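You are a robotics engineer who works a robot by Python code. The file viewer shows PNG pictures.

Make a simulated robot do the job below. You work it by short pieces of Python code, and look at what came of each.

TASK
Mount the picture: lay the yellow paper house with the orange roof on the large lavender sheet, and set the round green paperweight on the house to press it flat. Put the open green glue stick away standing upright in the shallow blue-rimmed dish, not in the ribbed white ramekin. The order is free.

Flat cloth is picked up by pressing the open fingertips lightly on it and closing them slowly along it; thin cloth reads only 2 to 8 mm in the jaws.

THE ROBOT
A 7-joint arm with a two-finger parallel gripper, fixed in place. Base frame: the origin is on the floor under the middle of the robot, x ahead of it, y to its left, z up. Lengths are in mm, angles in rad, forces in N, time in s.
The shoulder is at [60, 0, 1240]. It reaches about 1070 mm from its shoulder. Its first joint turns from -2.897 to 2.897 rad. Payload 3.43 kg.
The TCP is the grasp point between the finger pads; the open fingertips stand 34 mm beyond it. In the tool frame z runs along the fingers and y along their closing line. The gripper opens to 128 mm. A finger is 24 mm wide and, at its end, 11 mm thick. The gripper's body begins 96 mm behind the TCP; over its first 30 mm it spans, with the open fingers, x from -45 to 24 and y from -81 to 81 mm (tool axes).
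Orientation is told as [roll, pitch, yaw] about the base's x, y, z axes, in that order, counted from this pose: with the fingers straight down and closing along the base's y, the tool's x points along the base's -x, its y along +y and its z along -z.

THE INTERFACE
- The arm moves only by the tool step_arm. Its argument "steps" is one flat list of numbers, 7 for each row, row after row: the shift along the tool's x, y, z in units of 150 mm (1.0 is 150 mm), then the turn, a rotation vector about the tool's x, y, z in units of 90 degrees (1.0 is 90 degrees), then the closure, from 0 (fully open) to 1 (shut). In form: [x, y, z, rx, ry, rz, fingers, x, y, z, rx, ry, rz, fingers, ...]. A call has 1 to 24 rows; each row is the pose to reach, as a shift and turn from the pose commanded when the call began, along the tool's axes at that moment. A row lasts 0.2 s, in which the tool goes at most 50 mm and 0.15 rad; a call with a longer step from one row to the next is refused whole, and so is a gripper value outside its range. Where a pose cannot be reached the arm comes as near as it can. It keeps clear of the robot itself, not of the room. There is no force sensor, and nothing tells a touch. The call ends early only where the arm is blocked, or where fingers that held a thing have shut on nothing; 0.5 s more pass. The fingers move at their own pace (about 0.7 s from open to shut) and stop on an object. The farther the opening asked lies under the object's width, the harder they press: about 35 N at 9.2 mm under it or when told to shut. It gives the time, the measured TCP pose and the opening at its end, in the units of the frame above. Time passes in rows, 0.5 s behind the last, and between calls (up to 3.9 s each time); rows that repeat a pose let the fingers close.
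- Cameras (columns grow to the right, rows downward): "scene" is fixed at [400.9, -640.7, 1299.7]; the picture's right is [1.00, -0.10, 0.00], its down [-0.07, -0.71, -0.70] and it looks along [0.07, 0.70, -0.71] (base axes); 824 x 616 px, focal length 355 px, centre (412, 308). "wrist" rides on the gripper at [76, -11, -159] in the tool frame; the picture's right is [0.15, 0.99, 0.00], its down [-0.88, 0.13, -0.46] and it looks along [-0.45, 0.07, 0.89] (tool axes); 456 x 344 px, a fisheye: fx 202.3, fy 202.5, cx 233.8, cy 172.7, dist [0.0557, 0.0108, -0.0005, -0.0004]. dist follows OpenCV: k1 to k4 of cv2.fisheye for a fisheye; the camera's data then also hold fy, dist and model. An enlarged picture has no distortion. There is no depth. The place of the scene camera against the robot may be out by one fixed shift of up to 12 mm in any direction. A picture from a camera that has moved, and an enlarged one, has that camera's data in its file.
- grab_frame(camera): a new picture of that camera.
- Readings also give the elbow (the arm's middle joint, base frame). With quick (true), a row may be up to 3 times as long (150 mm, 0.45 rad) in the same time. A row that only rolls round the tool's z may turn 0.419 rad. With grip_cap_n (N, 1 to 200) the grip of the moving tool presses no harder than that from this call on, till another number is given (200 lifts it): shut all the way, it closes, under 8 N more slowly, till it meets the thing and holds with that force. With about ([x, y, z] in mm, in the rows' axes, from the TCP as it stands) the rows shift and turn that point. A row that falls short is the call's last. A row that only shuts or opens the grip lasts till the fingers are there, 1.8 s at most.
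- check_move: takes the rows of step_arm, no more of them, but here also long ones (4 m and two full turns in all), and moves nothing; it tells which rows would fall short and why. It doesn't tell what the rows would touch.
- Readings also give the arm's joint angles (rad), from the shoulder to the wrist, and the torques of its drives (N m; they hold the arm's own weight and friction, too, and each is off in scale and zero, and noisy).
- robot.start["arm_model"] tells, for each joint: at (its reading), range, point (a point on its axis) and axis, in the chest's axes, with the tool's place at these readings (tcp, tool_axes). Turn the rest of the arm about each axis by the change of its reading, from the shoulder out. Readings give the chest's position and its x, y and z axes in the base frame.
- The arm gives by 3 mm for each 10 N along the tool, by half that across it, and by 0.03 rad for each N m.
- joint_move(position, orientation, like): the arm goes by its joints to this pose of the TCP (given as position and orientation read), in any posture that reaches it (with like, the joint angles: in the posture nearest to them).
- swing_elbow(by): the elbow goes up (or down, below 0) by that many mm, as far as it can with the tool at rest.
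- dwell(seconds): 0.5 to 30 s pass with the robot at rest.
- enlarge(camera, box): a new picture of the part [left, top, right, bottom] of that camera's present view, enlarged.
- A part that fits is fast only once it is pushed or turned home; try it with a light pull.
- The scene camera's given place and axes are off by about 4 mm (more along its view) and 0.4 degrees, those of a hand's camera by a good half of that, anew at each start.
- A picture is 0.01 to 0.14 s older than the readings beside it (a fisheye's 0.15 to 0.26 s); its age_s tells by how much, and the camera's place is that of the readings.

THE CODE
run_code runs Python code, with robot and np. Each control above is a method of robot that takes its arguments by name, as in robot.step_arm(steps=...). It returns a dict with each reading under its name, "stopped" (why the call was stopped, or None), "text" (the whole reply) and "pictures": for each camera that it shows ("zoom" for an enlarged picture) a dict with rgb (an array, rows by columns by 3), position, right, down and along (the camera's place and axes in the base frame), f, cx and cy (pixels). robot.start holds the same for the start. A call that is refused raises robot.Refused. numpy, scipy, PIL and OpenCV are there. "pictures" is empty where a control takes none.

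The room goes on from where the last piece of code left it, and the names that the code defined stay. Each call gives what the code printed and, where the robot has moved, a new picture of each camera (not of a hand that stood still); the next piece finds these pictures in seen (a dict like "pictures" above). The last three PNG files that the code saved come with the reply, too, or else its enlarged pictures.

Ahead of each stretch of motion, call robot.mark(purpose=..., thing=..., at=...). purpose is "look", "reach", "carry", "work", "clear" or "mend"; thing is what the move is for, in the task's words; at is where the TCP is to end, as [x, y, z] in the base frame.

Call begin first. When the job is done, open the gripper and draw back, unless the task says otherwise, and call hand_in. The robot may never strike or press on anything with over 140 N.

Request:
begin()

```text
The code runs in /workdir/runs/start0.
clock: 0.0
position: [309.2, -498.0, 1034.7]
orientation: [0.0, -0.001, 0.0]
gripper_width: 127.8
joint angles: [0.255, 1.546, 1.44, 1.855, -1.585, -1.703, -2.108]
joint torques: [-0.94, 27.2, -11.55, 0.9, 0.03, 0.13, -0.03]
elbow: [469.5, -148.2, 1234.4]
chest position: [58.6, 0.1, 1241.0]
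chest axes: [[1.0, -0.0002, 0.0001], [0.0002, 1.0, 0.0001], [-0.0001, -0.0001, 1.0]]
at 0 s; pictures: scene, wrist
```

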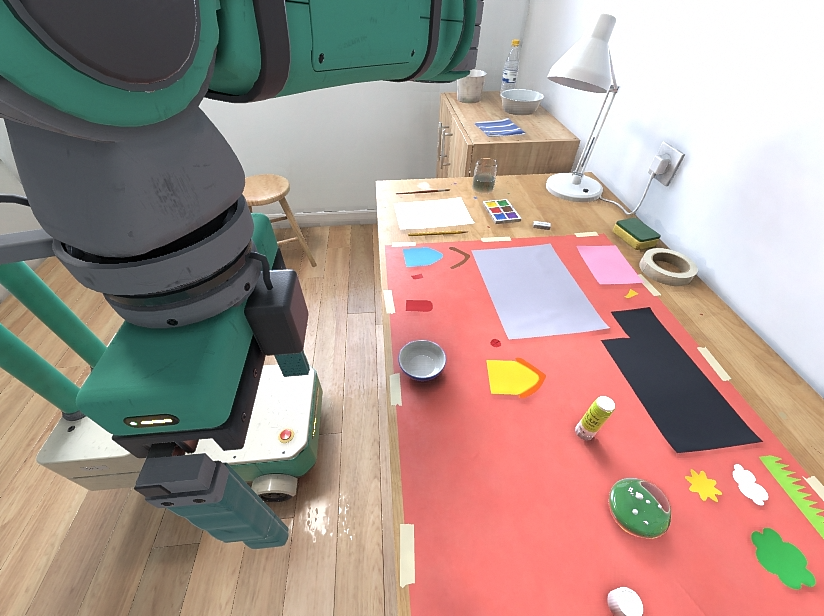

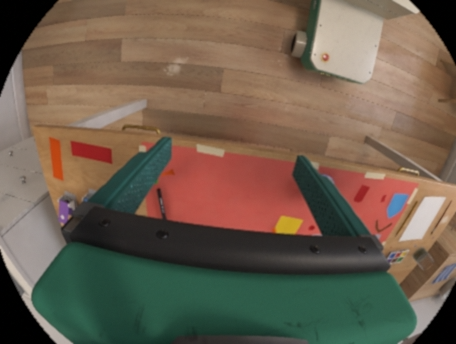

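```python
s=robot.start
print(s.keys())
for k,v in s.items():
    if k not in('pictures',): print(k,v)
for c,p in s['pictures'].items():
    print(c,{k:v for k,v in p.items() if k!='rgb'})
from PIL import Image
def zoom(cam,box,name):
    r=robot.enlarge(camera=cam,box=box)
    p=r['pictures']['zoom']
    Image.fromarray(p['rgb']).save(name)
    print(name,p['rgb'].shape,{k:v for k,v in p.items() if k!='rgb'})
    return p
z1=zoom('scene',[470,330,570,420],'z1.png')
z2=zoom('scene',[550,380,640,460],'z2.png')
z3=zoom('scene',[580,460,720,616],'z3.png')
```

```text
dict_keys(['stopped', 'text', 'clock', 'position', 'orientation', 'gripper_width', 'joint angles', 'joint torques', 'elbow', 'chest position', 'chest axes', 'pictures', 'arm_model'])
stopped None
text clock: 0.0
position: [309.2, -498.0, 1034.7]
orientation: [0.0, -0.001, 0.0]
gripper_width: 127.8
joint angles: [0.255, 1.546, 1.44, 1.855, -1.585, -1.703, -2.108]
joint torques: [-0.94, 27.2, -11.55, 0.9, 0.03, 0.13, -0.03]
elbow: [469.5, -148.2, 1234.4]
chest position: [58.6, 0.1, 1241.0]
chest axes: [[1.0, -0.0002, 0.0001], [0.0002, 1.0, 0.0001], [-0.0001, -0.0001, 1.0]]
clock 0.0
position [309.2, -498.0, 1034.7]
orientation [0.0, -0.001, 0.0]
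gripper_width 127.8
joint angles [0.255, 1.546, 1.44, 1.855, -1.585, -1.703, -2.108]
joint torques [-0.94, 27.2, -11.55, 0.9, 0.03, 0.13, -0.03]
elbow [469.5, -148.2, 1234.4]
chest position [58.6, 0.1, 1241.0]
chest axes [[1.0, -0.0002, 0.0001], [0.0002, 1.0, 0.0001], [-0.0001, -0.0001, 1.0]]
arm_model {'at': [0.25412, 1.54654, 1.44042, 1.85476, -1.58406, -1.70292, -2.10801], 'range': [[-2.86234, 2.86234], [-1.46608, 2.16421], [-2.56563, 2.56563], [0.03491, 2.56563], [-2.86234, 2.86234], [-2.00713, 2.00713], [-3.00197, 3.00197]], 'point': [[0.1, 0.1, 100.2], [0.1, 0.1, 0.2], [126.2, -32.7, -3.0], [410.6, -148.1, -5.1], [382.9, -273.8, 11.7], [249.9, -497.0, 46.2], [249.9, -497.0, -23.8]], 'axis': [[-0.0001, -0.0001, -1.0], [-0.2514, -0.9679, 0.0001], [0.9676, -0.2514, -0.0242], [-0.056, -0.1199, -0.9912], [-0.5075, -0.8515, 0.1317], [-0.859, 0.512, -0.0001], [0.0001, 0.0, -1.0]], 'slides': [False, False, False, False, False, False, False], 'tcp': [249.9, -497.0, -204.8], 'tool_axes': [[-1.0, 0.0002, -0.0001], [0.0002, 1.0, 0.0], [0.0001, 0.0, -1.0]]}
scene {'position': array([ 400.9, -640.7, 1299.7]), 'right': array([ 0.9955, -0.0952,  0.    ]), 'down': array([-0.0679, -0.7102, -0.7008]), 'along': array([ 0.0667,  0.6976, -0.7134]), 'f': 354.6, 'cx': 412.0, 'cy': 308.0, 'age_s': 0.108}
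wrist {'position': array([ 233.7, -508.2, 1194.2]), 'right': array([-1.462e-01,  9.893e-01, -3.000e-04]), 'down': array([0.8802, 0.1303, 0.4564]), 'along': array([ 0.4515,  0.0665, -0.8897]), 'f': 202.3, 'cx': 233.8, 'cy': 172.7, 'fy': 202.5, 'dist': array([ 0.0557,  0.0108, -0.0005, -0.0004]), 'model': 'fisheye', 'age_s': 0.18}
z1.png (616, 824, 3) {'position': array([ 400.9, -640.7, 1299.7]), 'right': array([ 0.9955, -0.0952,  0.    ]), 'down': array([-0.0679, -0.7102, -0.7008]), 'along': array([ 0.0667,  0.6976, -0.7134]), 'f': 2427.1, 'cx': -327.2, 'cy': -150.6, 'age_s': 0.108}
z2.png (616, 824, 3) {'position': array([ 400.9, -640.7, 1299.7]), 'right': array([ 0.9955, -0.0952,  0.    ]), 'down': array([-0.0679, -0.7102, -0.7008]), 'along': array([ 0.0667,  0.6976, -0.7134]), 'f': 2730.5, 'cx': -997.1, 'cy': -554.4, 'age_s': 0.108}
z3.png (616, 824, 3) {'position': array([ 400.9, -640.7, 1299.7]), 'right': array([ 0.9955, -0.0952,  0.    ]), 'down': array([-0.0679, -0.7102, -0.7008]), 'along': array([ 0.0667,  0.6976, -0.7134]), 'f': 1400.3, 'cx': -527.8, 'cy': -600.2, 'age_s': 0.108}
at 0 s; pictures: z1.png, z2.png, z3.png
```

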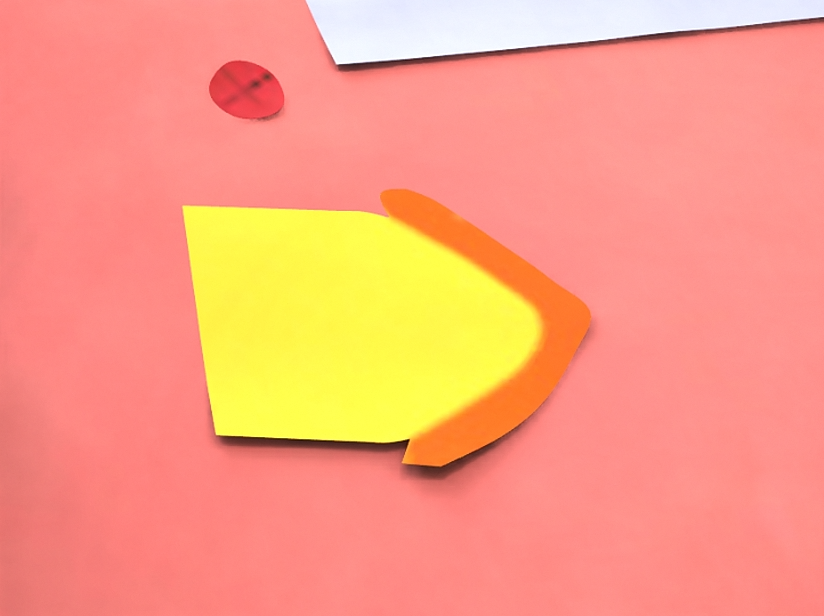

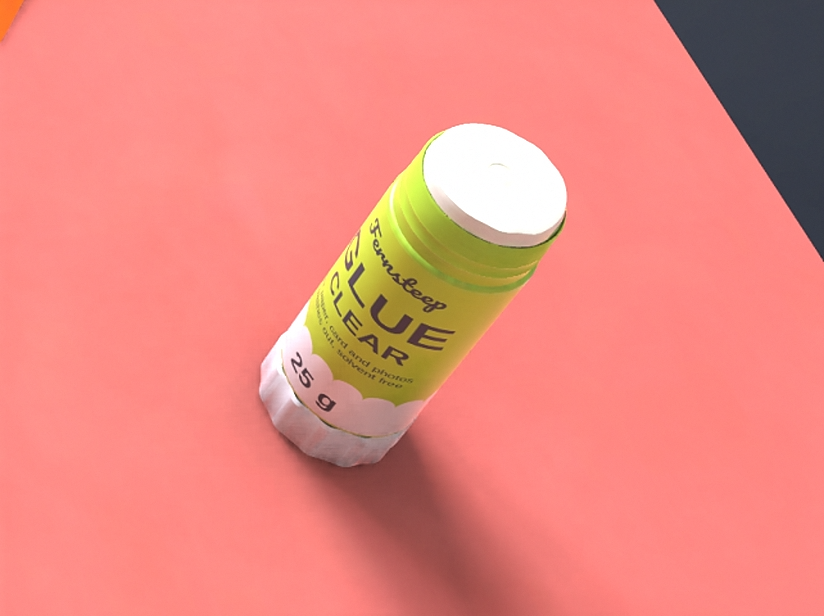

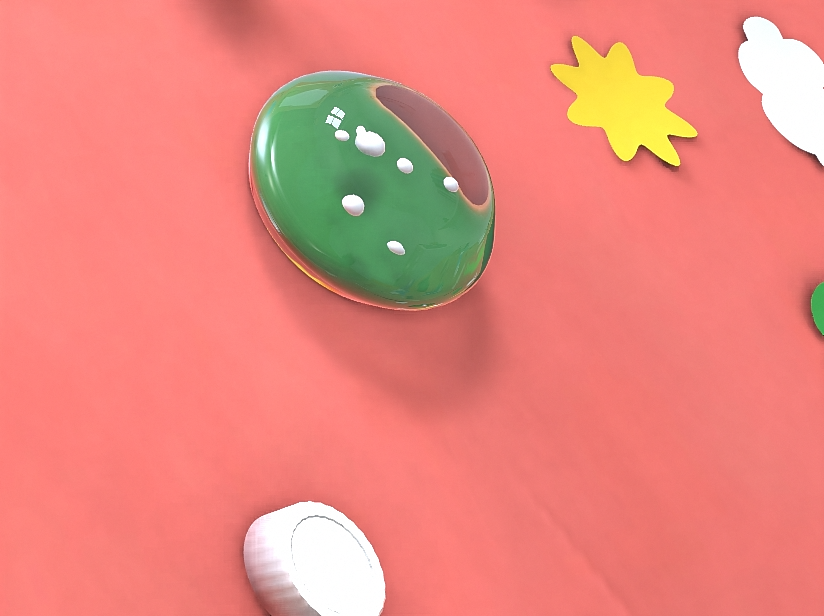

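```python
z4=zoom('scene',[380,325,470,400],'z4.png')
z5=zoom('scene',[450,225,650,365],'z5.png')
z6=zoom('wrist',[130,120,400,280],'z6.png')
```

```text
z4.png (616, 824, 3) {'position': array([ 400.9, -640.7, 1299.7]), 'right': array([ 0.9955, -0.0952,  0.    ]), 'down': array([-0.0679, -0.7102, -0.7008]), 'along': array([ 0.0667,  0.6976, -0.7134]), 'f': 2912.6, 'cx': 305.2, 'cy': -139.6, 'age_s': 0.108}
z5.png (616, 824, 3) {'position': array([ 400.9, -640.7, 1299.7]), 'right': array([ 0.9955, -0.0952,  0.    ]), 'down': array([-0.0679, -0.7102, -0.7008]), 'along': array([ 0.0667,  0.6976, -0.7134]), 'f': 1461.0, 'cx': -156.6, 'cy': 361.6, 'age_s': 0.108}
z6.png (456, 456, 3) {'position': array([ 233.7, -508.2, 1194.2]), 'right': array([-1.462e-01,  9.893e-01, -3.000e-04]), 'down': array([0.8802, 0.1303, 0.4564]), 'along': array([ 0.4515,  0.0665, -0.8897]), 'f': 264.6, 'cx': 159.8, 'cy': 175.7, 'age_s': 0.18}
at 0 s; pictures: z4.png, z5.png, z6.png
```

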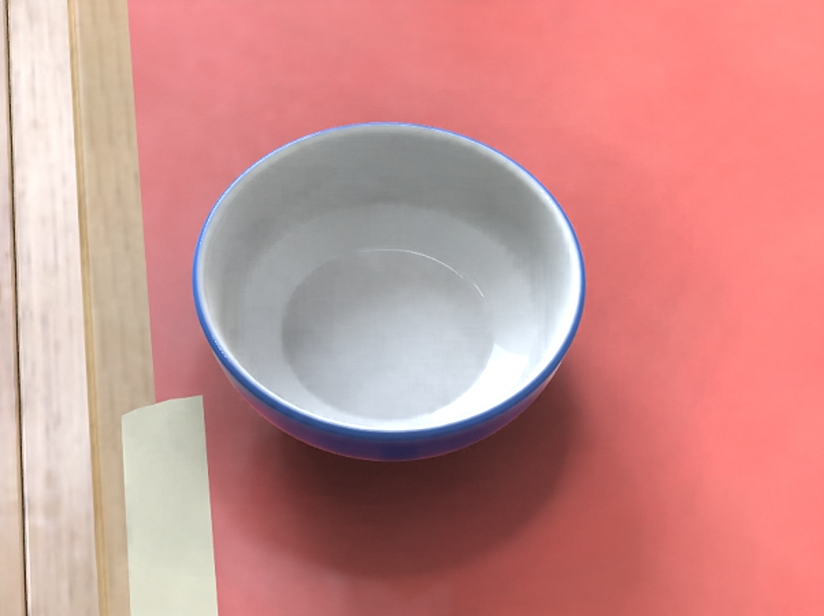

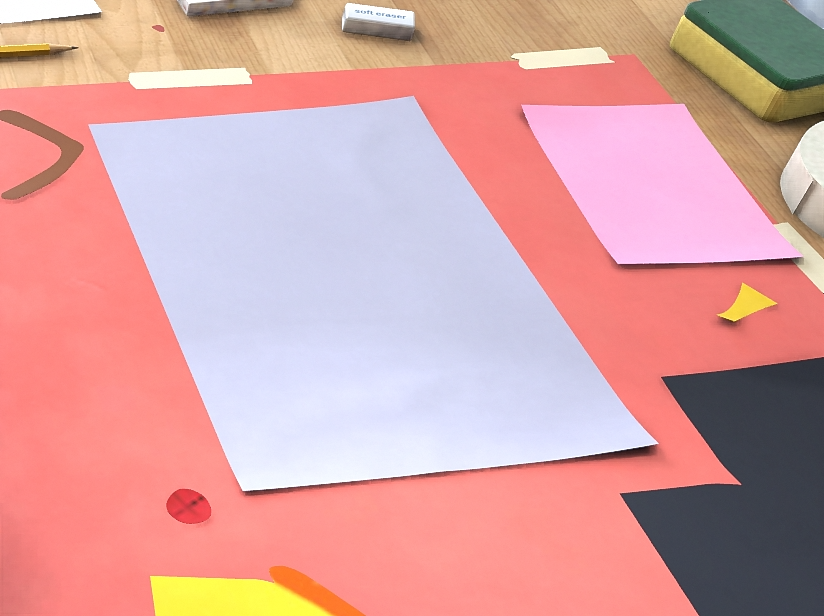

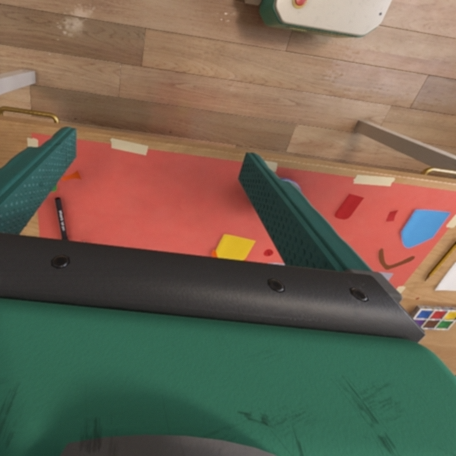

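```python
z7=zoom('wrist',[260,195,330,255],'z7.png')
z8=zoom('wrist',[340,165,420,245],'z8.png')
z9=zoom('scene',[375,230,495,325],'z9.png')
```

```text
z7.png (456, 456, 3) {'position': array([ 233.7, -508.2, 1194.2]), 'right': array([-1.462e-01,  9.893e-01, -3.000e-04]), 'down': array([0.8802, 0.1303, 0.4564]), 'along': array([ 0.4515,  0.0665, -0.8897]), 'f': 1130.7, 'cx': -147.7, 'cy': -92.5, 'age_s': 0.18}
z8.png (456, 456, 3) {'position': array([ 233.7, -508.2, 1194.2]), 'right': array([-1.462e-01,  9.893e-01, -3.000e-04]), 'down': array([0.8802, 0.1303, 0.4564]), 'along': array([ 0.4515,  0.0665, -0.8897]), 'f': 657.7, 'cx': -374.3, 'cy': 83.3, 'age_s': 0.18}
z9.png (616, 824, 3) {'position': array([ 400.9, -640.7, 1299.7]), 'right': array([ 0.9955, -0.0952,  0.    ]), 'down': array([-0.0679, -0.7102, -0.7008]), 'along': array([ 0.0667,  0.6976, -0.7134]), 'f': 2299.4, 'cx': 262.9, 'cy': 505.8, 'age_s': 0.108}
at 0 s; pictures: z7.png, z8.png, z9.png
```

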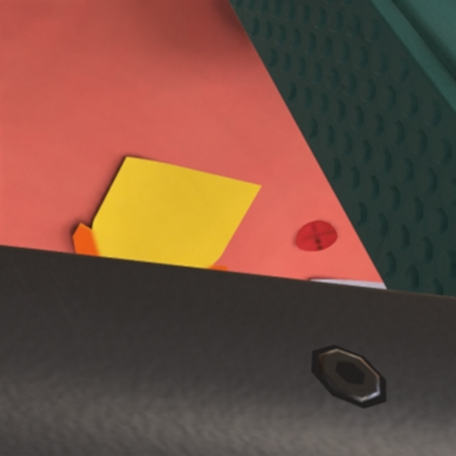

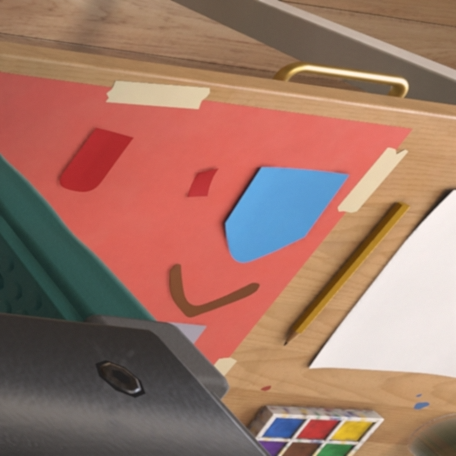

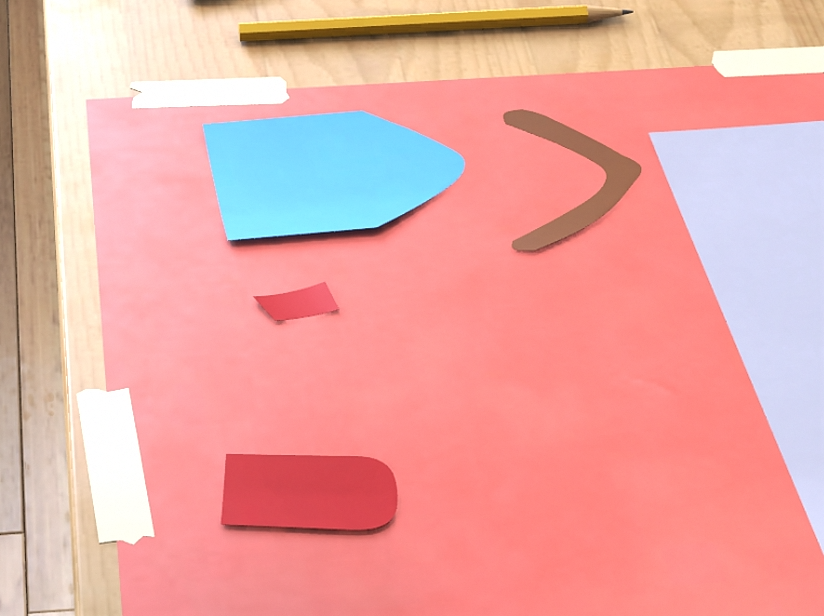

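```python
import cv2
def ray(p,u,v):
    if p.get('model')=='fisheye':
        K=np.array([[p['f'],0,p['cx']],[0,p['fy'],p['cy']],[0,0,1]])
        x,y=cv2.fisheye.undistortPoints(np.array([[[u,v]]],float),K,np.array(p['dist']))[0,0]
    else:
        x=(u-p['cx'])/p['f'];y=(v-p['cy'])/p['f']
    d=x*p['right']+y*p['down']+p['along']
    return np.array(p['position'],float),d/np.linalg.norm(d)
def tri(*obs):
    A=np.zeros((3,3));b=np.zeros(3);rs=[ray(*o) for o in obs]
    for o,d in rs:
        M=np.eye(3)-np.outer(d,d);A+=M;b+=M@o
    X=np.linalg.solve(A,b)
    return X.round(1),[round(float(np.linalg.norm(np.cross(X-o,d))),1) for o,d in rs]
def onz(p,u,v,z):
    o,d=ray(p,u,v);return (o+d*(z-o[2])/d[2]).round(1)
def proj(p,X):
    X=np.atleast_2d(np.array(X,float))-p['position']
    c=np.stack([X@p['right'],X@p['down'],X@p['along']],1)
    if p.get('model')=='fisheye':
        K=np.array([[p['f'],0,p['cx']],[0,p['fy'],p['cy']],[0,0,1]])
        return cv2.fisheye.projectPoints(c[None],np.zeros(3),np.zeros(3),K,np.array(p['dist']))[0][0]
    return np.stack([c[:,0]/c[:,2]*p['f']+p['cx'],c[:,1]/c[:,2]*p['f']+p['cy']],1)
print('house far',tri((z1,183,206),(z7,261,185)))
print('house near',tri((z1,216,435),(z7,126,156)))
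print('red dot',tri((z1,246,90),(z7,316,236)))
print('mat corner',tri((z9,86,99),(z8,411,128)))
print('blue',tri((z9,203,125),(z8,348,174)))
print('blue',tri((z9,228,240),(z8,260,167)))
print('red',tri((z9,226,454),(z8,133,138)))
print('red',tri((z9,222,524),(z8,96,128)))
print('lav',tri((z9,649,132),(z8,207,325)))
```

```text
house far (array([ 580.2, -253.1,  753. ]), [3.1, 3.1])
house near (array([ 571. , -325.2,  754.5]), [3.2, 3.2])
red dot (array([ 607.8, -215.3,  754. ]), [3.1, 3.1])
mat corner (array([402.7, 120.6, 761.9]), [2.0, 2.0])
blue (array([447.6,  97.3, 763.5]), [2.4, 2.4])
blue (array([451.4,  24.6, 763.9]), [2.2, 2.2])
red (array([441.5, -85.8, 762.2]), [2.7, 2.7])
red (array([ 437.6, -117.3,  761.2]), [2.8, 2.8])
lav (array([623.9,  87.4, 755.7]), [2.8, 2.8])
at 0 s; pictures: none, as the robot has not moved
```

```python
Z=754
print('house',[onz(z1,*q,Z) for q in [(183,206),(216,435),(380,195),(402,462),(590,315),(362,211),(385,442)]])
print('sheet',[onz(z5,*q,Z) for q in [(89,125),(414,96),(657,443),(243,490)]])
print('glue base',[onz(z2,*q,Z) for q in [(260,390),(280,432),(345,466),(390,455)]])
for h in (70,80,85,90,100): print('glue top',h,[onz(z2,*q,Z+h) for q in [(497,178),(428,160),(565,200)]])
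for h in (0,20,30,40): print('pw',h,[onz(z3,*q,Z+h) for q in [(372,190),(249,160),(495,225),(335,70),(415,310)]])
for h in (25,30,35,40,45): print('dish rim',h,[onz(z4,*q,Z+h) for q in [(192,280),(586,280),(385,122),(390,438)]])
for h in (3,6): print('dish bottom',h,[onz(z4,*q,Z+h) for q in [(281,335),(495,335),(388,249),(388,420)]])
print('cap',onz(z3,320,570,Z+20))
```

```text
house [array([ 578.7, -257.5,  754. ]), array([ 569.8, -328.5,  754. ]), array([ 633.8, -259. ,  754. ]), array([ 614.6, -340.5,  754. ]), array([ 677.6, -302.5,  754. ]), array([ 627.3, -263.9,  754. ]), array([ 612. , -334.5,  754. ])]
sheet [array([623.8,  83.9, 754. ]), array([836.6,  94.5, 754. ]), array([ 848.6, -201.9,  754. ]), array([ 635.4, -211.8,  754. ])]
glue base [array([ 687.2, -407.7,  754. ]), array([ 687.6, -416.8,  754. ]), array([ 697.8, -425.1,  754. ]), array([ 708. , -423.7,  754. ])]
glue top 70 [array([ 714. , -400.6,  824. ]), array([ 702.5, -395.6,  824. ]), array([ 724.7, -406.3,  824. ])]
glue top 80 [array([ 707.4, -405.6,  834. ]), array([ 696.1, -400.7,  834. ]), array([ 717.9, -411.2,  834. ])]
glue top 85 [array([ 704.1, -408.1,  839. ]), array([ 693. , -403.3,  839. ]), array([ 714.5, -413.7,  839. ])]
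glue top 90 [array([ 700.8, -410.7,  844. ]), array([ 689.8, -405.9,  844. ]), array([ 711.1, -416.2,  844. ])]
glue top 100 [array([ 694.2, -415.7,  854. ]), array([ 683.5, -411. ,  854. ]), array([ 704.3, -421.1,  854. ])]
pw 0 [array([ 729.7, -524.7,  754. ]), array([ 691.3, -511.4,  754. ]), array([ 766.1, -539.2,  754. ]), array([ 737.8, -485.1,  754. ]), array([ 724.3, -560.5,  754. ])]
pw 20 [array([ 717.6, -529. ,  774. ]), array([ 680.6, -516.1,  774. ]), array([ 752.7, -542.9,  774. ]), array([ 725.5, -490.8,  774. ]), array([ 712.5, -563.4,  774. ])]
pw 30 [array([ 711.6, -531.1,  784. ]), array([ 675.3, -518.5,  784. ]), array([ 746. , -544.8,  784. ]), array([ 719.3, -493.7,  784. ]), array([ 706.6, -564.9,  784. ])]
pw 40 [array([ 705.6, -533.2,  794. ]), array([ 670. , -520.9,  794. ]), array([ 739.3, -546.6,  794. ]), array([ 713.1, -496.5,  794. ]), array([ 700.6, -566.3,  794. ])]
dish rim 25 [array([ 412.6, -257.7,  779. ]), array([ 498.7, -265.9,  779. ]), array([ 459.8, -217.3,  779. ]), array([ 451.1, -302.3,  779. ])]
dish rim 30 [array([ 412.4, -261.4,  784. ]), array([ 497.7, -269.5,  784. ]), array([ 459.3, -221.4,  784. ]), array([ 450.6, -305.5,  784. ])]
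dish rim 35 [array([ 412.3, -265.1,  789. ]), array([ 496.8, -273.1,  789. ]), array([ 458.7, -225.5,  789. ]), array([ 450.2, -308.8,  789. ])]
dish rim 40 [array([ 412.2, -268.7,  794. ]), array([ 495.8, -276.7,  794. ]), array([ 458.1, -229.5,  794. ]), array([ 449.7, -312. ,  794. ])]
dish rim 45 [array([ 412.1, -272.4,  799. ]), array([ 494.9, -280.3,  799. ]), array([ 457.6, -233.6,  799. ]), array([ 449.2, -315.3,  799. ])]
dish bottom 3 [array([ 432. , -258.6,  757. ]), array([ 479.9, -263.2,  757. ]), array([ 458.7, -237.1,  757. ]), array([ 453.3, -283.3,  757. ])]
dish bottom 6 [array([ 431.8, -260.7,  760. ]), array([ 479.5, -265.3,  760. ]), array([ 458.4, -239.3,  760. ]), array([ 453.1, -285.3,  760. ])]
cap [ 648.8 -621.9  774. ]
at 0 s; pictures: none, as the robot has not moved
```

```python
from scipy.spatial.transform import Rotation as Rot, Slerp
R0=np.diag([-1.,1.,-1.])
def RR(r,p,y): return Rot.from_euler('xyz',[r,p,y]).as_matrix()@R0
cmd={'p':np.array(s['position'],float),'R':RR(0,0,0),'w':128.}
def clo(w): return float(np.clip(1-w/128.,0,1))
def mkrows(P,Rs,W):
    rows=[]
    for p,R,w in zip(P,Rs,W):
        rows+=list(cmd['R'].T@(np.array(p)-cmd['p'])/150.)+list(Rot.from_matrix(cmd['R'].T@R).as_rotvec()/(np.pi/2))+[clo(w)]
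    return [float(x) for x in rows]
def plan(pts,R=None,w=None,vmax=40.,blend=40.,n=None,rfrac=1.0,wfrac=1.0):
    pts=[cmd['p']]+[np.array(q,float) for q in pts]
    path=[pts[0]]
    for i in range(1,len(pts)-1):
        a,b,c=pts[i-1],pts[i],pts[i+1]
        la,lc=np.linalg.norm(b-a),np.linalg.norm(c-b)
        ra,rc=min(blend,la/2),min(blend,lc/2)
        A=b+(a-b)/la*ra;C=b+(c-b)/lc*rc
        for t in np.linspace(0,1,15): path.append((1-t)**2*A+2*t*(1-t)*b+t*t*C)
    path.append(pts[-1]);path=np.array(path)
    S=np.r_[0,np.cumsum(np.linalg.norm(np.diff(path,axis=0),axis=1))];L=S[-1]
    R=cmd['R'] if R is None else R; w=cmd['w'] if w is None else w
    rv=Rot.from_matrix(cmd['R'].T@R).as_rotvec()
    if n is None: n=max(2,int(np.ceil(max(L/vmax*1.34,np.linalg.norm(rv)/rfrac/0.13*1.34))))
    tt=np.linspace(0,1,1001);v=np.minimum(1,np.minimum(tt,1-tt)/0.25);u=np.cumsum(v);u=(u-u[0])/(u[-1]-u[0])
    U=np.interp(np.arange(1,n+1)/n,tt,u)
    P=[np.array([np.interp(x*L,S,path[:,k]) for k in range(3)]) for x in U]
    Rs=[cmd['R']@Rot.from_rotvec(rv*min(1,x/rfrac)).as_matrix() for x in U]
    W=[cmd['w']+(w-cmd['w'])*min(1,x/wfrac) for x in U]
    return P,Rs,W
log=[]
def run(P,Rs,W,**kw):
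    r=robot.step_arm(steps=mkrows(P,Rs,W),**kw)
    cmd.update(p=np.array(P[-1],float),R=Rs[-1],w=W[-1]);log.append(r)
    print('rows',len(P),'cmd',cmd['p'].round(1),'w',round(cmd['w'],1),'| pos',r['position'],r['orientation'],'grip',r['gripper_width'],'stopped',r['stopped'],'\n  tq',r['joint torques'],'q',r['joint angles'],'elbow',r['elbow'])
    return r
def chk(P,Rs,W): print(robot.check_move(steps=mkrows(P,Rs,W))['text'])
pl=plan([[620,-425,965]],w=75)
chk(*pl)
robot.mark(purpose='reach',thing='open green glue stick',at=[700,-411,826])
r=run(*pl)
```

```text
every row is in reach
rows 11 cmd [ 620. -425.  965.] w 75.0 | pos [620.2, -423.6, 964.6] [0.0, -0.003, 0.0] grip 75.9 stopped None 
  tq [-1.35, 33.2, -10.82, 1.88, 0.14, 0.22, -0.08] q [0.042, 1.485, 1.506, 1.3, -1.47, -1.609, -1.339] elbow [492.1, -60.6, 1204.5]
at 3 s; pictures: scene, wrist
```

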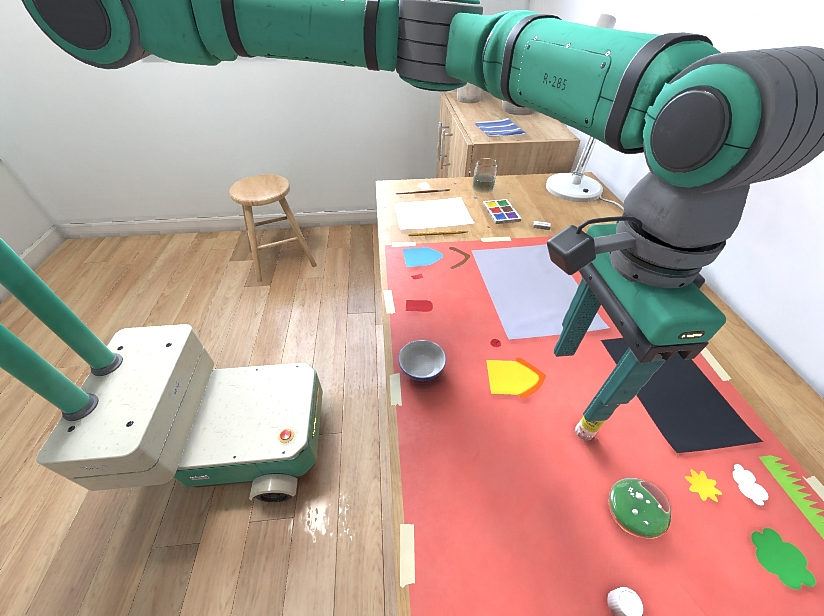

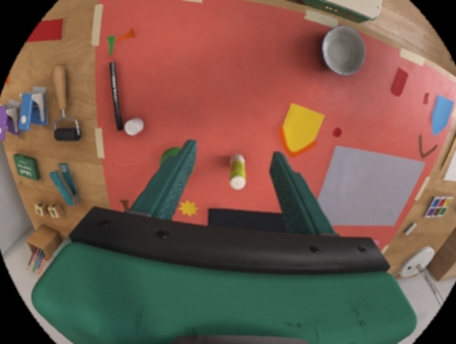

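```python
w1=seen['wrist'];sc1=seen['scene']
a1=zoom('wrist',[208,142,268,202],'a1.png')
a2=zoom('wrist',[270,90,350,170],'a2.png')
a3=zoom('wrist',[308,15,378,85],'a3.png')
```

```text
a1.png (456, 456, 3) {'position': array([ 543.7, -434.9, 1124.5]), 'right': array([-1.466e-01,  9.892e-01, -1.000e-04]), 'down': array([0.8805, 0.1306, 0.4558]), 'along': array([ 0.4509,  0.0667, -0.8901]), 'f': 1518.9, 'cx': 195.3, 'cy': 233.3, 'age_s': 0.205}
a2.png (456, 456, 3) {'position': array([ 543.7, -434.9, 1124.5]), 'right': array([-1.466e-01,  9.892e-01, -1.000e-04]), 'down': array([0.8805, 0.1306, 0.4558]), 'along': array([ 0.4509,  0.0667, -0.8901]), 'f': 938.1, 'cx': -169.5, 'cy': 456.4, 'age_s': 0.205}
a3.png (456, 456, 3) {'position': array([ 543.7, -434.9, 1124.5]), 'right': array([-1.466e-01,  9.892e-01, -1.000e-04]), 'down': array([0.8805, 0.1306, 0.4558]), 'along': array([ 0.4509,  0.0667, -0.8901]), 'f': 698.4, 'cx': -273.5, 'cy': 788.3, 'age_s': 0.205}
at 3 s; pictures: a1.png, a2.png, a3.png
```

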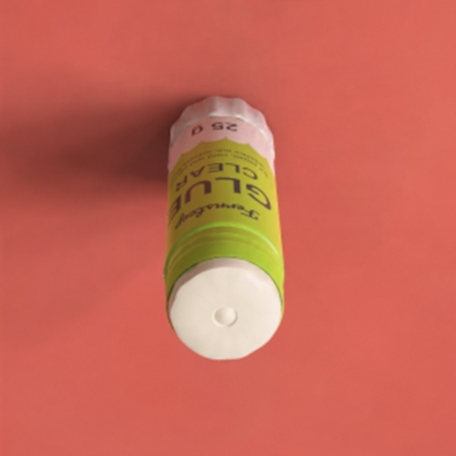

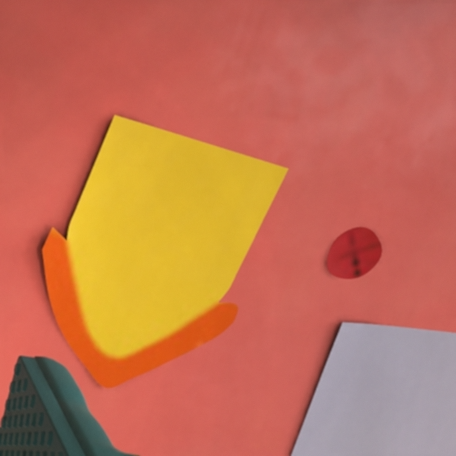

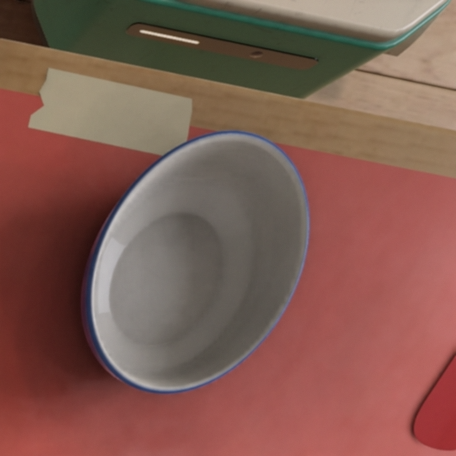

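```python
for nm,o in {'house far':[(z1,183,206),(z7,261,185),(a2,288.5,169)],'house near':[(z1,216,435),(z7,126,156),(a2,114.5,115)],'dot':[(z1,246,90),(z7,316,236),(a2,354,253)],'roof corner':[(z1,402,462),(z7,80,223),(a2,53,228)],'sheet':[(z1,336,65),(z7,311,279),(a2,342,322)]}.items():
    print(nm,'w-w',tri(o[1],o[2]),'s-w1',tri(o[0],o[2]),'all',tri(*o))
print('glue top',tri((z2,497,171),(a1,225,316)))
print('tape',tri((z4,202,395),(a3,187,142)),tri((z4,121,416),(a3,192,99)))
for z in (745,750,755):
    print(z,'glue base edge',onz(a1,217,95,z),onz(a1,169,140,z+3),onz(a1,274,145,z+3))
for z in (835,840,845):
    print(z,'glue top',onz(a1,225,316,z),onz(a1,164,280,z-10),onz(a1,285,280,z-10))
```

```text
house far w-w (array([ 583.3, -249.5,  751.6]), [0.7, 0.7]) s-w1 (array([ 586. , -240.4,  730.4]), [0.6, 0.6]) all (array([ 582.9, -250. ,  749.1]), [3.8, 2.8, 1.1])
house near w-w (array([ 573.8, -322.2,  753.6]), [0.7, 0.7]) s-w1 (array([ 575.6, -317.5,  735. ]), [0.2, 0.2]) all (array([ 573.5, -322.8,  750.6]), [3.8, 2.9, 1.0])
dot w-w (array([ 610.6, -212. ,  752.9]), [0.9, 0.9]) s-w1 (array([ 615.1, -200.2,  730.4]), [0.7, 0.7]) all (array([ 610.2, -212.6,  750.8]), [3.6, 2.7, 1.0])
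roof corner w-w (array([ 618. , -334.9,  755.3]), [0.6, 0.6]) s-w1 (array([ 622.2, -329.9,  734.7]), [0.1, 0.1]) all (array([ 618.2, -335.5,  751.9]), [3.9, 2.9, 1.1])
sheet w-w (array([ 638.7, -205.8,  754. ]), [1.2, 1.2]) s-w1 (array([ 645.6, -191.9,  728.3]), [0.6, 0.6]) all (array([ 638.4, -206.4,  751.8]), [3.8, 3.1, 0.9])
glue top (array([ 710.2, -403.3,  832.4]), [0.9, 0.9])
tape (array([ 412.6, -264.9,  748. ]), [1.7, 1.7]) (array([ 394.6, -262.4,  736.4]), [0.5, 0.5])
745 glue base edge [ 693.9 -406.8  745. ] [ 707.5 -417.9  748. ] [ 704.8 -389.6  748. ]
750 glue base edge [ 691.9 -407.2  750. ] [ 705.3 -418.1  753. ] [ 702.6 -390.2  753. ]
755 glue base edge [ 689.9 -407.6  755. ] [ 703.1 -418.3  758. ] [ 700.5 -390.8  758. ]
835 glue top [ 709.6 -403.7  835. ] [ 708.1 -417.7  825. ] [ 704.1 -390.8  825. ]
840 glue top [ 706.8 -404.3  840. ] [ 705.4 -418.   830. ] [ 701.5 -391.5  830. ]
845 glue top [ 703.9 -404.8  845. ] [ 702.6 -418.3  835. ] [ 698.8 -392.2  835. ]
at 3 s; pictures: none, as the robot has not moved
```

```python
pl=plan([[704.5,-405,905],[704.5,-405,820]],w=60,vmax=32,blend=30)
chk(*pl)
robot.mark(purpose='reach',thing='open green glue stick',at=[704.5,-405,820])
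r=run(*pl)
b1=zoom('wrist',[170,110,300,240],'b1.png')
b2=zoom('scene',[530,350,670,470],'b2.png')
```

```text
every row is in reach
rows 8 cmd [ 704.5 -405.   820. ] w 60.0 | pos [704.1, -405.0, 819.8] [0.002, 0.001, 0.0] grip 59.1 stopped None 
  tq [-1.59, 34.61, -7.81, 2.72, 0.16, 0.19, -0.1] q [0.148, 1.333, 1.569, 0.853, -1.388, -1.419, -1.016] elbow [474.5, -105.9, 1138.7]
b1.png (456, 456, 3) {'position': array([ 628.8, -414.9,  980.1]), 'right': array([-0.1457,  0.9894,  0.0016]), 'down': array([0.8804, 0.1289, 0.4564]), 'along': array([ 0.4513,  0.0679, -0.8898]), 'f': 667.4, 'cx': 223.3, 'cy': 219.3, 'age_s': 0.206}
b2.png (616, 824, 3) {'position': array([ 400.9, -640.7, 1299.7]), 'right': array([ 0.9955, -0.0952,  0.    ]), 'down': array([-0.0679, -0.7102, -0.7008]), 'along': array([ 0.0667,  0.6976, -0.7134]), 'f': 1820.3, 'cx': -553.1, 'cy': -215.6, 'age_s': 0.068}
at 5 s; pictures: scene, wrist, b1.png, b2.png
```

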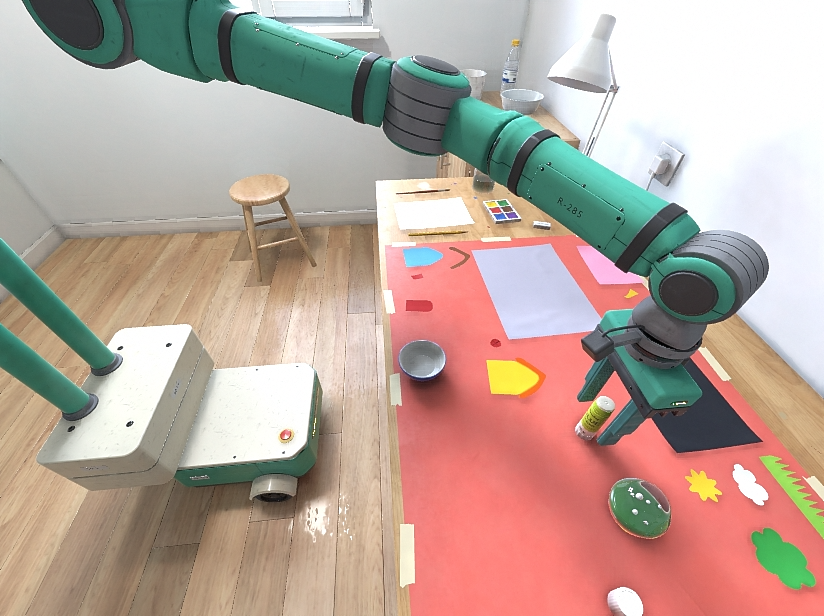

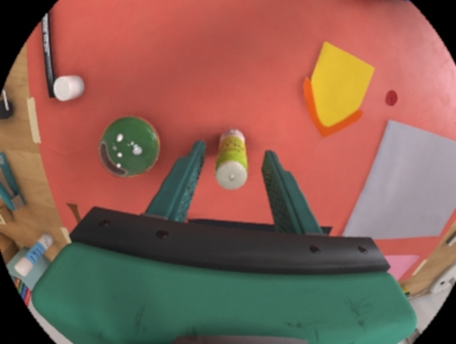

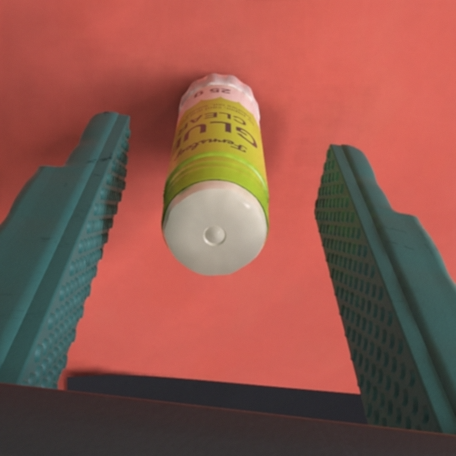

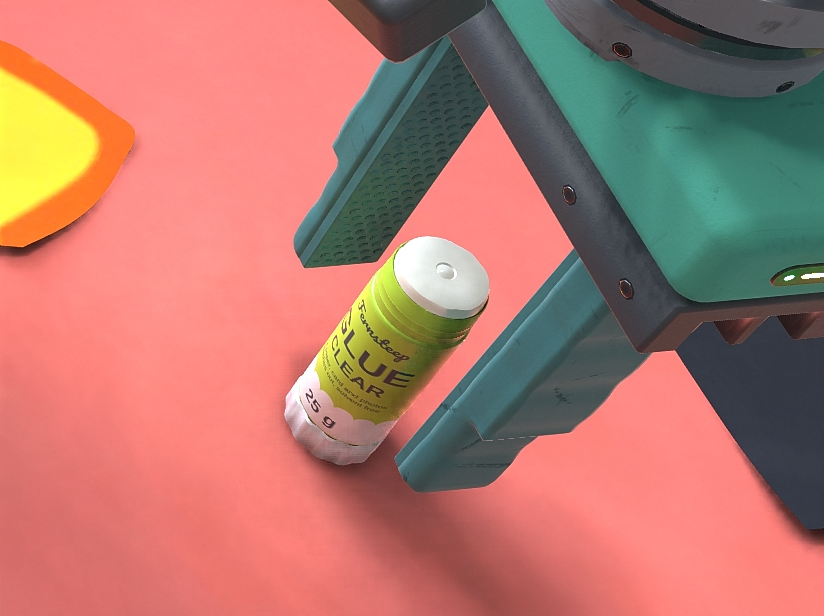

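```python
w2=seen['wrist']
print('glue top',tri((b1,215,235),(a1,225,316)),tri((b1,215,235),(b2,446,271)))
print('tips wrist',onz(b1,129,116,786),onz(b1,331,144,786))
print('tips scene',onz(b2,303,267,786),onz(b2,378,262,786),onz(b2,395,459,786))
print('tri tip',tri((b1,331,144),(b2,303,267)),tri((b1,129,116),(b2,395,459)))
for z in (835,840,845): print(onz(b1,215,235,z),onz(b2,446,271,z))
print(onz(b1,219,73,751))
b3=zoom('wrist',[290,30,405,145],'b3.png')
b4=zoom('wrist',[85,100,175,190],'b4.png')
b5=zoom('scene',[600,465,685,550],'b5.png')
```

```text
glue top (array([ 680.4, -408.9,  885.3]), [0.5, 0.5]) (array([ 707.9, -405.3,  834.1]), [0.4, 0.4])
tips wrist [ 696.6 -433.5  786. ] [ 696.5 -371.   786. ]
tips scene [ 696.2 -375.3  786. ] [ 720.4 -375.9  786. ] [ 696.5 -437.6  786. ]
tri tip (array([ 701.2, -369.3,  775.6]), [1.2, 1.2]) (array([ 699.9, -434.5,  778.7]), [0.8, 0.8])
[ 707.  -405.2  835. ] [ 707.8 -405.7  835. ]
[ 704.3 -405.6  840. ] [ 704.5 -408.2  840. ]
[ 701.6 -405.9  845. ] [ 701.2 -410.8  845. ]
[ 688.8 -407.2  751. ]
b3.png (456, 456, 3) {'position': array([ 628.8, -414.9,  980.1]), 'right': array([-0.1457,  0.9894,  0.0016]), 'down': array([0.8804, 0.1289, 0.4564]), 'along': array([ 0.4513,  0.0679, -0.8898]), 'f': 459.5, 'cx': -131.3, 'cy': 504.5, 'age_s': 0.206}
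b4.png (456, 456, 3) {'position': array([ 628.8, -414.9,  980.1]), 'right': array([-0.1457,  0.9894,  0.0016]), 'down': array([0.8804, 0.1289, 0.4564]), 'along': array([ 0.4513,  0.0679, -0.8898]), 'f': 753.4, 'cx': 680.6, 'cy': 355.9, 'age_s': 0.206}
b5.png (616, 824, 3) {'position': array([ 400.9, -640.7, 1299.7]), 'right': array([ 0.9955, -0.0952,  0.    ]), 'down': array([-0.0679, -0.7102, -0.7008]), 'along': array([ 0.0667,  0.6976, -0.7134]), 'f': 2569.9, 'cx': -1258.4, 'cy': -1137.8, 'age_s': 0.068}
at 5 s; pictures: b3.png, b4.png, b5.png
```

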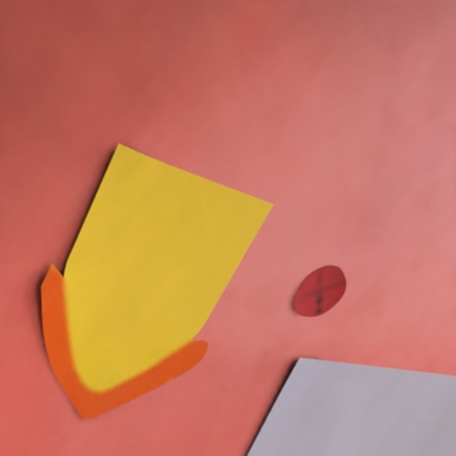

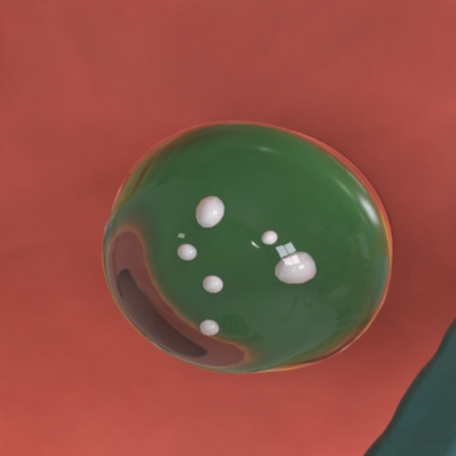

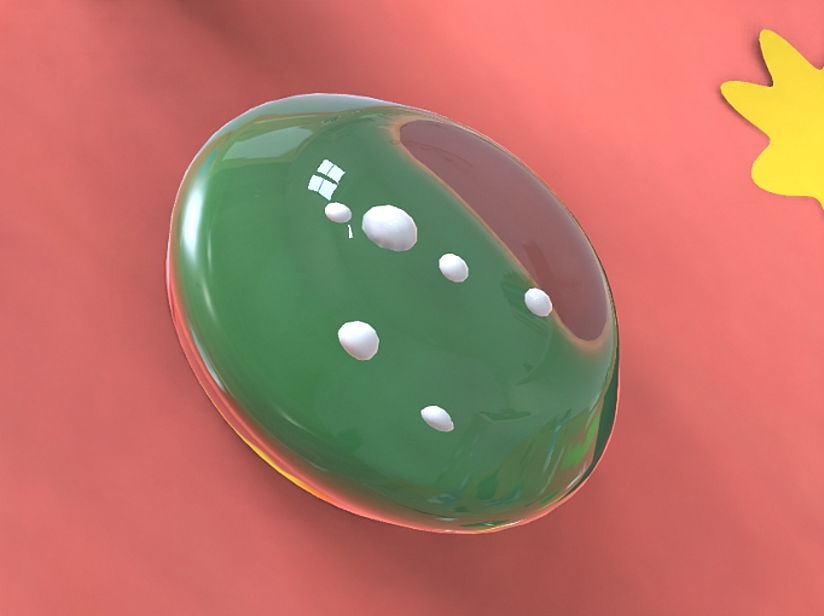

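```python
from scipy.optimize import least_squares
def isscene(p): return abs(p['position'][0]-400.9)<.01 and abs(p['position'][1]+640.7)<.01
def fix(p,th):
    A=np.stack([p['right'],p['down'],p['along']],1)
    t=th[:6] if isscene(p) else th[6:12]
    A2=A@Rot.from_rotvec(t[3:6]).as_matrix()
    q=dict(p);q['position']=p['position']+A@t[:3];q['right'],q['down'],q['along']=A2.T
    return q
tracks={'house far':[(z1,183,206),(z7,261,185),(a2,288.5,169),(b3,273.5,205)],
'house near':[(z1,216,435),(z7,126,156),(a2,114.5,115),(b3,119,143.5)],
'dot':[(z1,246,90),(z7,316,236),(a2,354,253),(b3,320,291)],
'roof corner':[(z1,402,462),(z7,80,223),(a2,53,228),(b3,53,263)],
'sheet':[(z1,336,65),(z7,311,279),(a2,342,322),(b3,300,358)],
'glue top':[(b1,215,235),(a1,225,316),(b2,446,271)],
'tape1':[(z4,202,395),(a3,187,142)],'tape2':[(z4,121,416),(a3,192,99)],
'mat':[(z9,86,99),(z8,411,128)],'blue1':[(z9,203,125),(z8,348,174)],'blue2':[(z9,228,240),(z8,260,167)],'red1':[(z9,226,454),(z8,133,138)],'red2':[(z9,222,524),(z8,96,128)],'lav':[(z9,649,132),(z8,207,325)],
'bub1':[(b5,358,340),(b4,210,211)],'bub2':[(b5,437,418),(b4,187,252)],'bub3':[(b5,453,267),(b4,213,284)],'bub4':[(b5,538,302),(b4,209,327)],'bub5':[(b5,338,212),(b4,269,237)]}
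del tracks['tape1']
known=[((b1,129,116),[692.1,-435.5,785.8]),((b1,331,144),[692.1,-374.5,785.8]),((b2,303,267),[692.1,-374.5,785.8]),((b2,378,262),[716.1,-374.5,785.8]),((b2,395,459),[692.1,-435.5,785.8])]
def ba(tracks,known,ks=1.5,show=True):
    names=list(tracks)
    x0=np.r_[np.zeros(12),np.concatenate([tri(*tracks[n])[0] for n in names])]
    def res(x):
        th=x[:12];o=list(th[:3]/7)+list(th[3:6]/0.006)+list(th[6:9]/2)+list(th[9:12]/0.004)
        for i,n in enumerate(names):
            X=x[12+3*i:15+3*i]
            for p,u,v in tracks[n]:
                oo,d=ray(fix(p,th),u,v);D=np.linalg.norm(X-oo)
                o+=list(np.cross(X-oo,d)/(0.4 if isscene(p) else 0.3+D*0.0015))
        for (p,u,v),X in known:
            oo,d=ray(fix(p,th),u,v);o+=list(np.cross(np.array(X)-oo,d)/ks)
        return np.array(o)
    sol=least_squares(res,x0,loss='soft_l1',x_scale=np.r_[[1]*3,[.002]*3,[1]*3,[.002]*3,np.ones(len(x0)-12)])
    th=sol.x[:12]
    if show:
        print(th.round(4),sol.cost)
        for i,n in enumerate(names): print(n,sol.x[12+3*i:15+3*i].round(1),tri(*[(fix(p,th),u,v) for p,u,v in tracks[n]])[1])
        for (p,u,v),X in known: print('known',X,onz(fix(p,th),u,v,X[2]))
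    return th
th0=ba(tracks,[])
th=ba(tracks,known)
```

```text
[ 6.9330e-01 -6.9200e-02  6.7104e+00  5.2000e-03  1.2000e-03 -7.0000e-04
 -2.4820e-01  1.8700e-02 -2.9590e-01  4.8000e-03 -5.0000e-04  2.8000e-03] 16.009800336826782
house far [ 580.4 -251.4  753.3] [0.1, 0.5, 1.2, 0.8]
house near [ 570.6 -323.8  755.8] [0.2, 0.6, 1.4, 0.9]
dot [ 607.8 -214.1  754.6] [0.2, 0.5, 1.2, 0.8]
roof corner [ 614.4 -336.6  757.2] [0.2, 0.6, 1.4, 0.9]
sheet [ 635.8 -207.9  755.3] [0.1, 0.5, 1.2, 0.8]
glue top [ 700.3 -406.2  846.6] [0.6, 0.8, 0.2]
tape2 [ 397.3 -266.7  750.1] [0.4, 0.4]
mat [405.3 133.2 754.9] [0.0, 0.0]
blue1 [450.4 107.8 757.4] [0.2, 0.2]
blue2 [454.   33.7 758.4] [0.1, 0.1]
red1 [443.8 -78.4 756.6] [0.2, 0.2]
red2 [ 439.7 -110.4  755.8] [0.2, 0.2]
lav [626.4  92.9 752.8] [0.1, 0.1]
bub1 [ 701.3 -528.9  786.7] [0.1, 0.1]
bub2 [ 713.7 -540.5  779.1] [1.7, 1.7]
bub3 [ 715.6 -522.5  800.9] [0.2, 0.2]
bub4 [ 730.7 -528.2  795.8] [0.1, 0.1]
bub5 [ 703.8 -510.5  794.7] [0.5, 0.5]
[-1.7685e+00  2.4783e+00  5.9297e+00  3.4000e-03  5.0000e-04 -2.0000e-04
 -2.1391e+00 -3.6047e+00  7.4760e-01  5.8000e-03 -5.0000e-04  2.1000e-03] 18.167949425547178
house far [ 577.5 -253.5  750.1] [0.1, 0.6, 1.3, 0.9]
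house near [ 567.7 -326.   752.5] [0.2, 0.6, 1.4, 0.9]
dot [ 605.  -216.2  751.3] [0.1, 0.5, 1.2, 0.8]
roof corner [ 611.7 -338.8  753.9] [0.2, 0.6, 1.4, 0.9]
sheet [ 633. -210.  752.] [0.2, 0.5, 1.3, 1.0]
glue top [ 697.9 -408.5  843.5] [0.5, 0.7, 0.2]
tape2 [ 394.  -268.8  746.8] [0.5, 0.5]
mat [402.  130.7 752. ] [0.1, 0.1]
blue1 [447.2 105.4 754.4] [0.2, 0.2]
blue2 [450.8  31.3 755.5] [0.1, 0.1]
red1 [440.5 -81.  753.9] [0.1, 0.1]
red2 [ 436.5 -113.   753.2] [0.1, 0.1]
lav [623.5  91.1 749.2] [0.1, 0.1]
bub1 [ 698.9 -531.6  783.5] [0.1, 0.1]
bub2 [ 711.4 -543.1  775.8] [1.8, 1.8]
bub3 [ 713.3 -525.1  797.7] [0.2, 0.2]
bub4 [ 728.4 -530.8  792.7] [0.0, 0.0]
bub5 [ 701.4 -513.1  791.6] [0.5, 0.5]
known [692.1, -435.5, 785.8] [ 692.1 -435.9  785.8]
known [692.1, -374.5, 785.8] [ 692.1 -374.3  785.8]
known [692.1, -374.5, 785.8] [ 692.5 -373.5  785.8]
known [716.1, -374.5, 785.8] [ 716.5 -374.1  785.8]
known [692.1, -435.5, 785.8] [ 692.7 -435.3  785.8]
at 5 s; pictures: none, as the robot has not moved
```

```python
def vkey(p): return tuple(np.round(p['position'],0))
def fix2(p,M):
    q=fix(p,M['th'])
    if not isscene(p) and vkey(p) in M['v']:
        t=M['v'][vkey(p)];A=np.stack([q['right'],q['down'],q['along']],1)
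        tcp=q['position']+A[:,2]*176
        Q=Rot.from_rotvec(t[3:]).as_matrix()
        q['position']=tcp+t[:3]+Q@(q['position']-tcp);q['right'],q['down'],q['along']=(Q@A).T
    return q
def ba2(tracks,known,flat=(),ks=0.7):
    names=list(tracks)
    views=sorted({vkey(p) for n in names for p,_,_ in tracks[n] if not isscene(p)})
    nv=12+6*len(views)
    x0=np.r_[np.zeros(nv),np.concatenate([tri(*tracks[n])[0] for n in names]),751]
    def mk(x): return {'th':x[:12],'v':{k:x[12+6*i:18+6*i] for i,k in enumerate(views)}}
    def res(x):
        M=mk(x);th=x[:12];o=list(th[:3]/7)+list(th[3:6]/0.005)+list(th[6:9]/2)+list(th[9:12]/0.003)
        for t in M['v'].values(): o+=list(t[:3]/.6)+list(t[3:]/.002)
        cache={}
        def F(p):
            if id(p) not in cache: cache[id(p)]=fix2(p,M)
            return cache[id(p)]
        for i,n in enumerate(names):
            X=x[nv+3*i:nv+3+3*i]
            for p,u,v in tracks[n]:
                oo,d=ray(F(p),u,v);D=np.linalg.norm(X-oo)
                o+=list(np.cross(X-oo,d)/(0.3 if isscene(p) else 0.15+D*0.0008))
            if n in flat:o.append((X[2]-x[-1])/1.)
        for (p,u,v),X in known:
            oo,d=ray(F(p),u,v);o+=list(np.cross(np.array(X)-oo,d)/ks)
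        return np.array(o)
    sol=least_squares(res,x0,loss='soft_l1',x_scale=np.r_[([1]*3+[.002]*3)*(2+len(views)),np.ones(len(x0)-nv)],max_nfev=25)
    M=mk(sol.x);print(M['th'].round(4),sol.cost,'table',sol.x[-1])
    for k,t in M['v'].items():print(k,t.round(4))
    for i,n in enumerate(names): print(n,sol.x[nv+3*i:nv+3+3*i].round(1),tri(*[(fix2(p,M),u,v) for p,u,v in tracks[n]])[1])
    return M
np.set_printoptions(suppress=True,linewidth=160)
for k in list(tracks):
    if k.startswith('bub'): del tracks[k]
M=ba2(tracks,known,flat=('dot','mat','tape2','lav','house far'))
F=lambda p:fix2(p,M)
print('base scene',[onz(F(z2),*q,750) for q in [(260,390),(280,432),(345,466),(390,455)]], 'wrist',onz(F(b1),219,73,750),onz(F(a1),217,95,750))
def overlay(p,circles,name,sc=1):
    im=cv2.resize(np.ascontiguousarray(p['rgb']),None,fx=sc,fy=sc,interpolation=cv2.INTER_CUBIC)
    for (x,y,z,rad) in circles:
        t=np.linspace(0,2*np.pi,80);q=proj(F(p),np.stack([x+rad*np.cos(t),y+rad*np.sin(t),z+0*t],1))*sc
        cv2.polylines(im,[np.round(q*16).astype(np.int32)],True,(0,0,255),1,cv2.LINE_AA,4)
    Image.fromarray(im).save(name)
g=tri(*[(F(p),u,v) for p,u,v in tracks['glue top']])[0]
C=[(g[0],g[1],750,13),(g[0],g[1],g[2]-5,13),(g[0],g[1],g[2],11)]
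overlay(b1,C,'o1.png',2);overlay(b2,C,'o2.png')
```

```text
[-1.0359  2.8874  7.8517  0.0024  0.0004 -0.0005 -1.5123 -4.3064  1.1457  0.0035 -0.0029  0.0001] 8.464004558594475 table 749.978256144325
(np.float64(234.0), np.float64(-508.0), np.float64(1194.0)) [ 0.1342 -0.044   0.022  -0.0003 -0.0005 -0.0004]
(np.float64(544.0), np.float64(-435.0), np.float64(1124.0)) [-1.1841 -0.1524  0.1516  0.0007  0.0021 -0.0002]
(np.float64(629.0), np.float64(-415.0), np.float64(980.0)) [ 0.3733  0.0695 -0.3826 -0.0014 -0.0004  0.0002]
house far [ 577.7 -254.3  749.7] [0.0, 0.1, 0.1, 0.1]
house near [ 568.  -326.5  752. ] [0.1, 0.1, 0.1, 0.1]
dot [ 605.1 -216.7  750.4] [0.1, 0.1, 0.1, 0.1]
roof corner [ 611.9 -339.2  753.6] [0.1, 0.2, 0.3, 0.2]
sheet [ 633.  -210.8  751.6] [0.2, 0.3, 0.4, 0.3]
glue top [ 698.1 -408.3  842.3] [0.1, 0.2, 0.1]
tape2 [ 394.7 -271.8  749.9] [0.1, 0.1]
mat [402.6 130.2 750.1] [0.2, 0.2]
blue1 [447.6 103.9 753.4] [0.1, 0.1]
blue2 [451.2  29.9 754.6] [0.1, 0.1]
red1 [441.  -82.2 753.3] [0.1, 0.1]
red2 [ 437.  -114.2  752.6] [0.1, 0.1]
lav [622.8  87.6 749.8] [0.1, 0.1]
base scene [array([ 685.5, -404.1,  750. ]), array([ 685.8, -413.2,  750. ]), array([ 696. , -421.4,  750. ]), array([ 706.1, -420.1,  750. ])] wrist [ 684.8 -410.1  750. ] [ 684.7 -410.8  750. ]
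at 5 s; pictures: o1.png, o2.png
```

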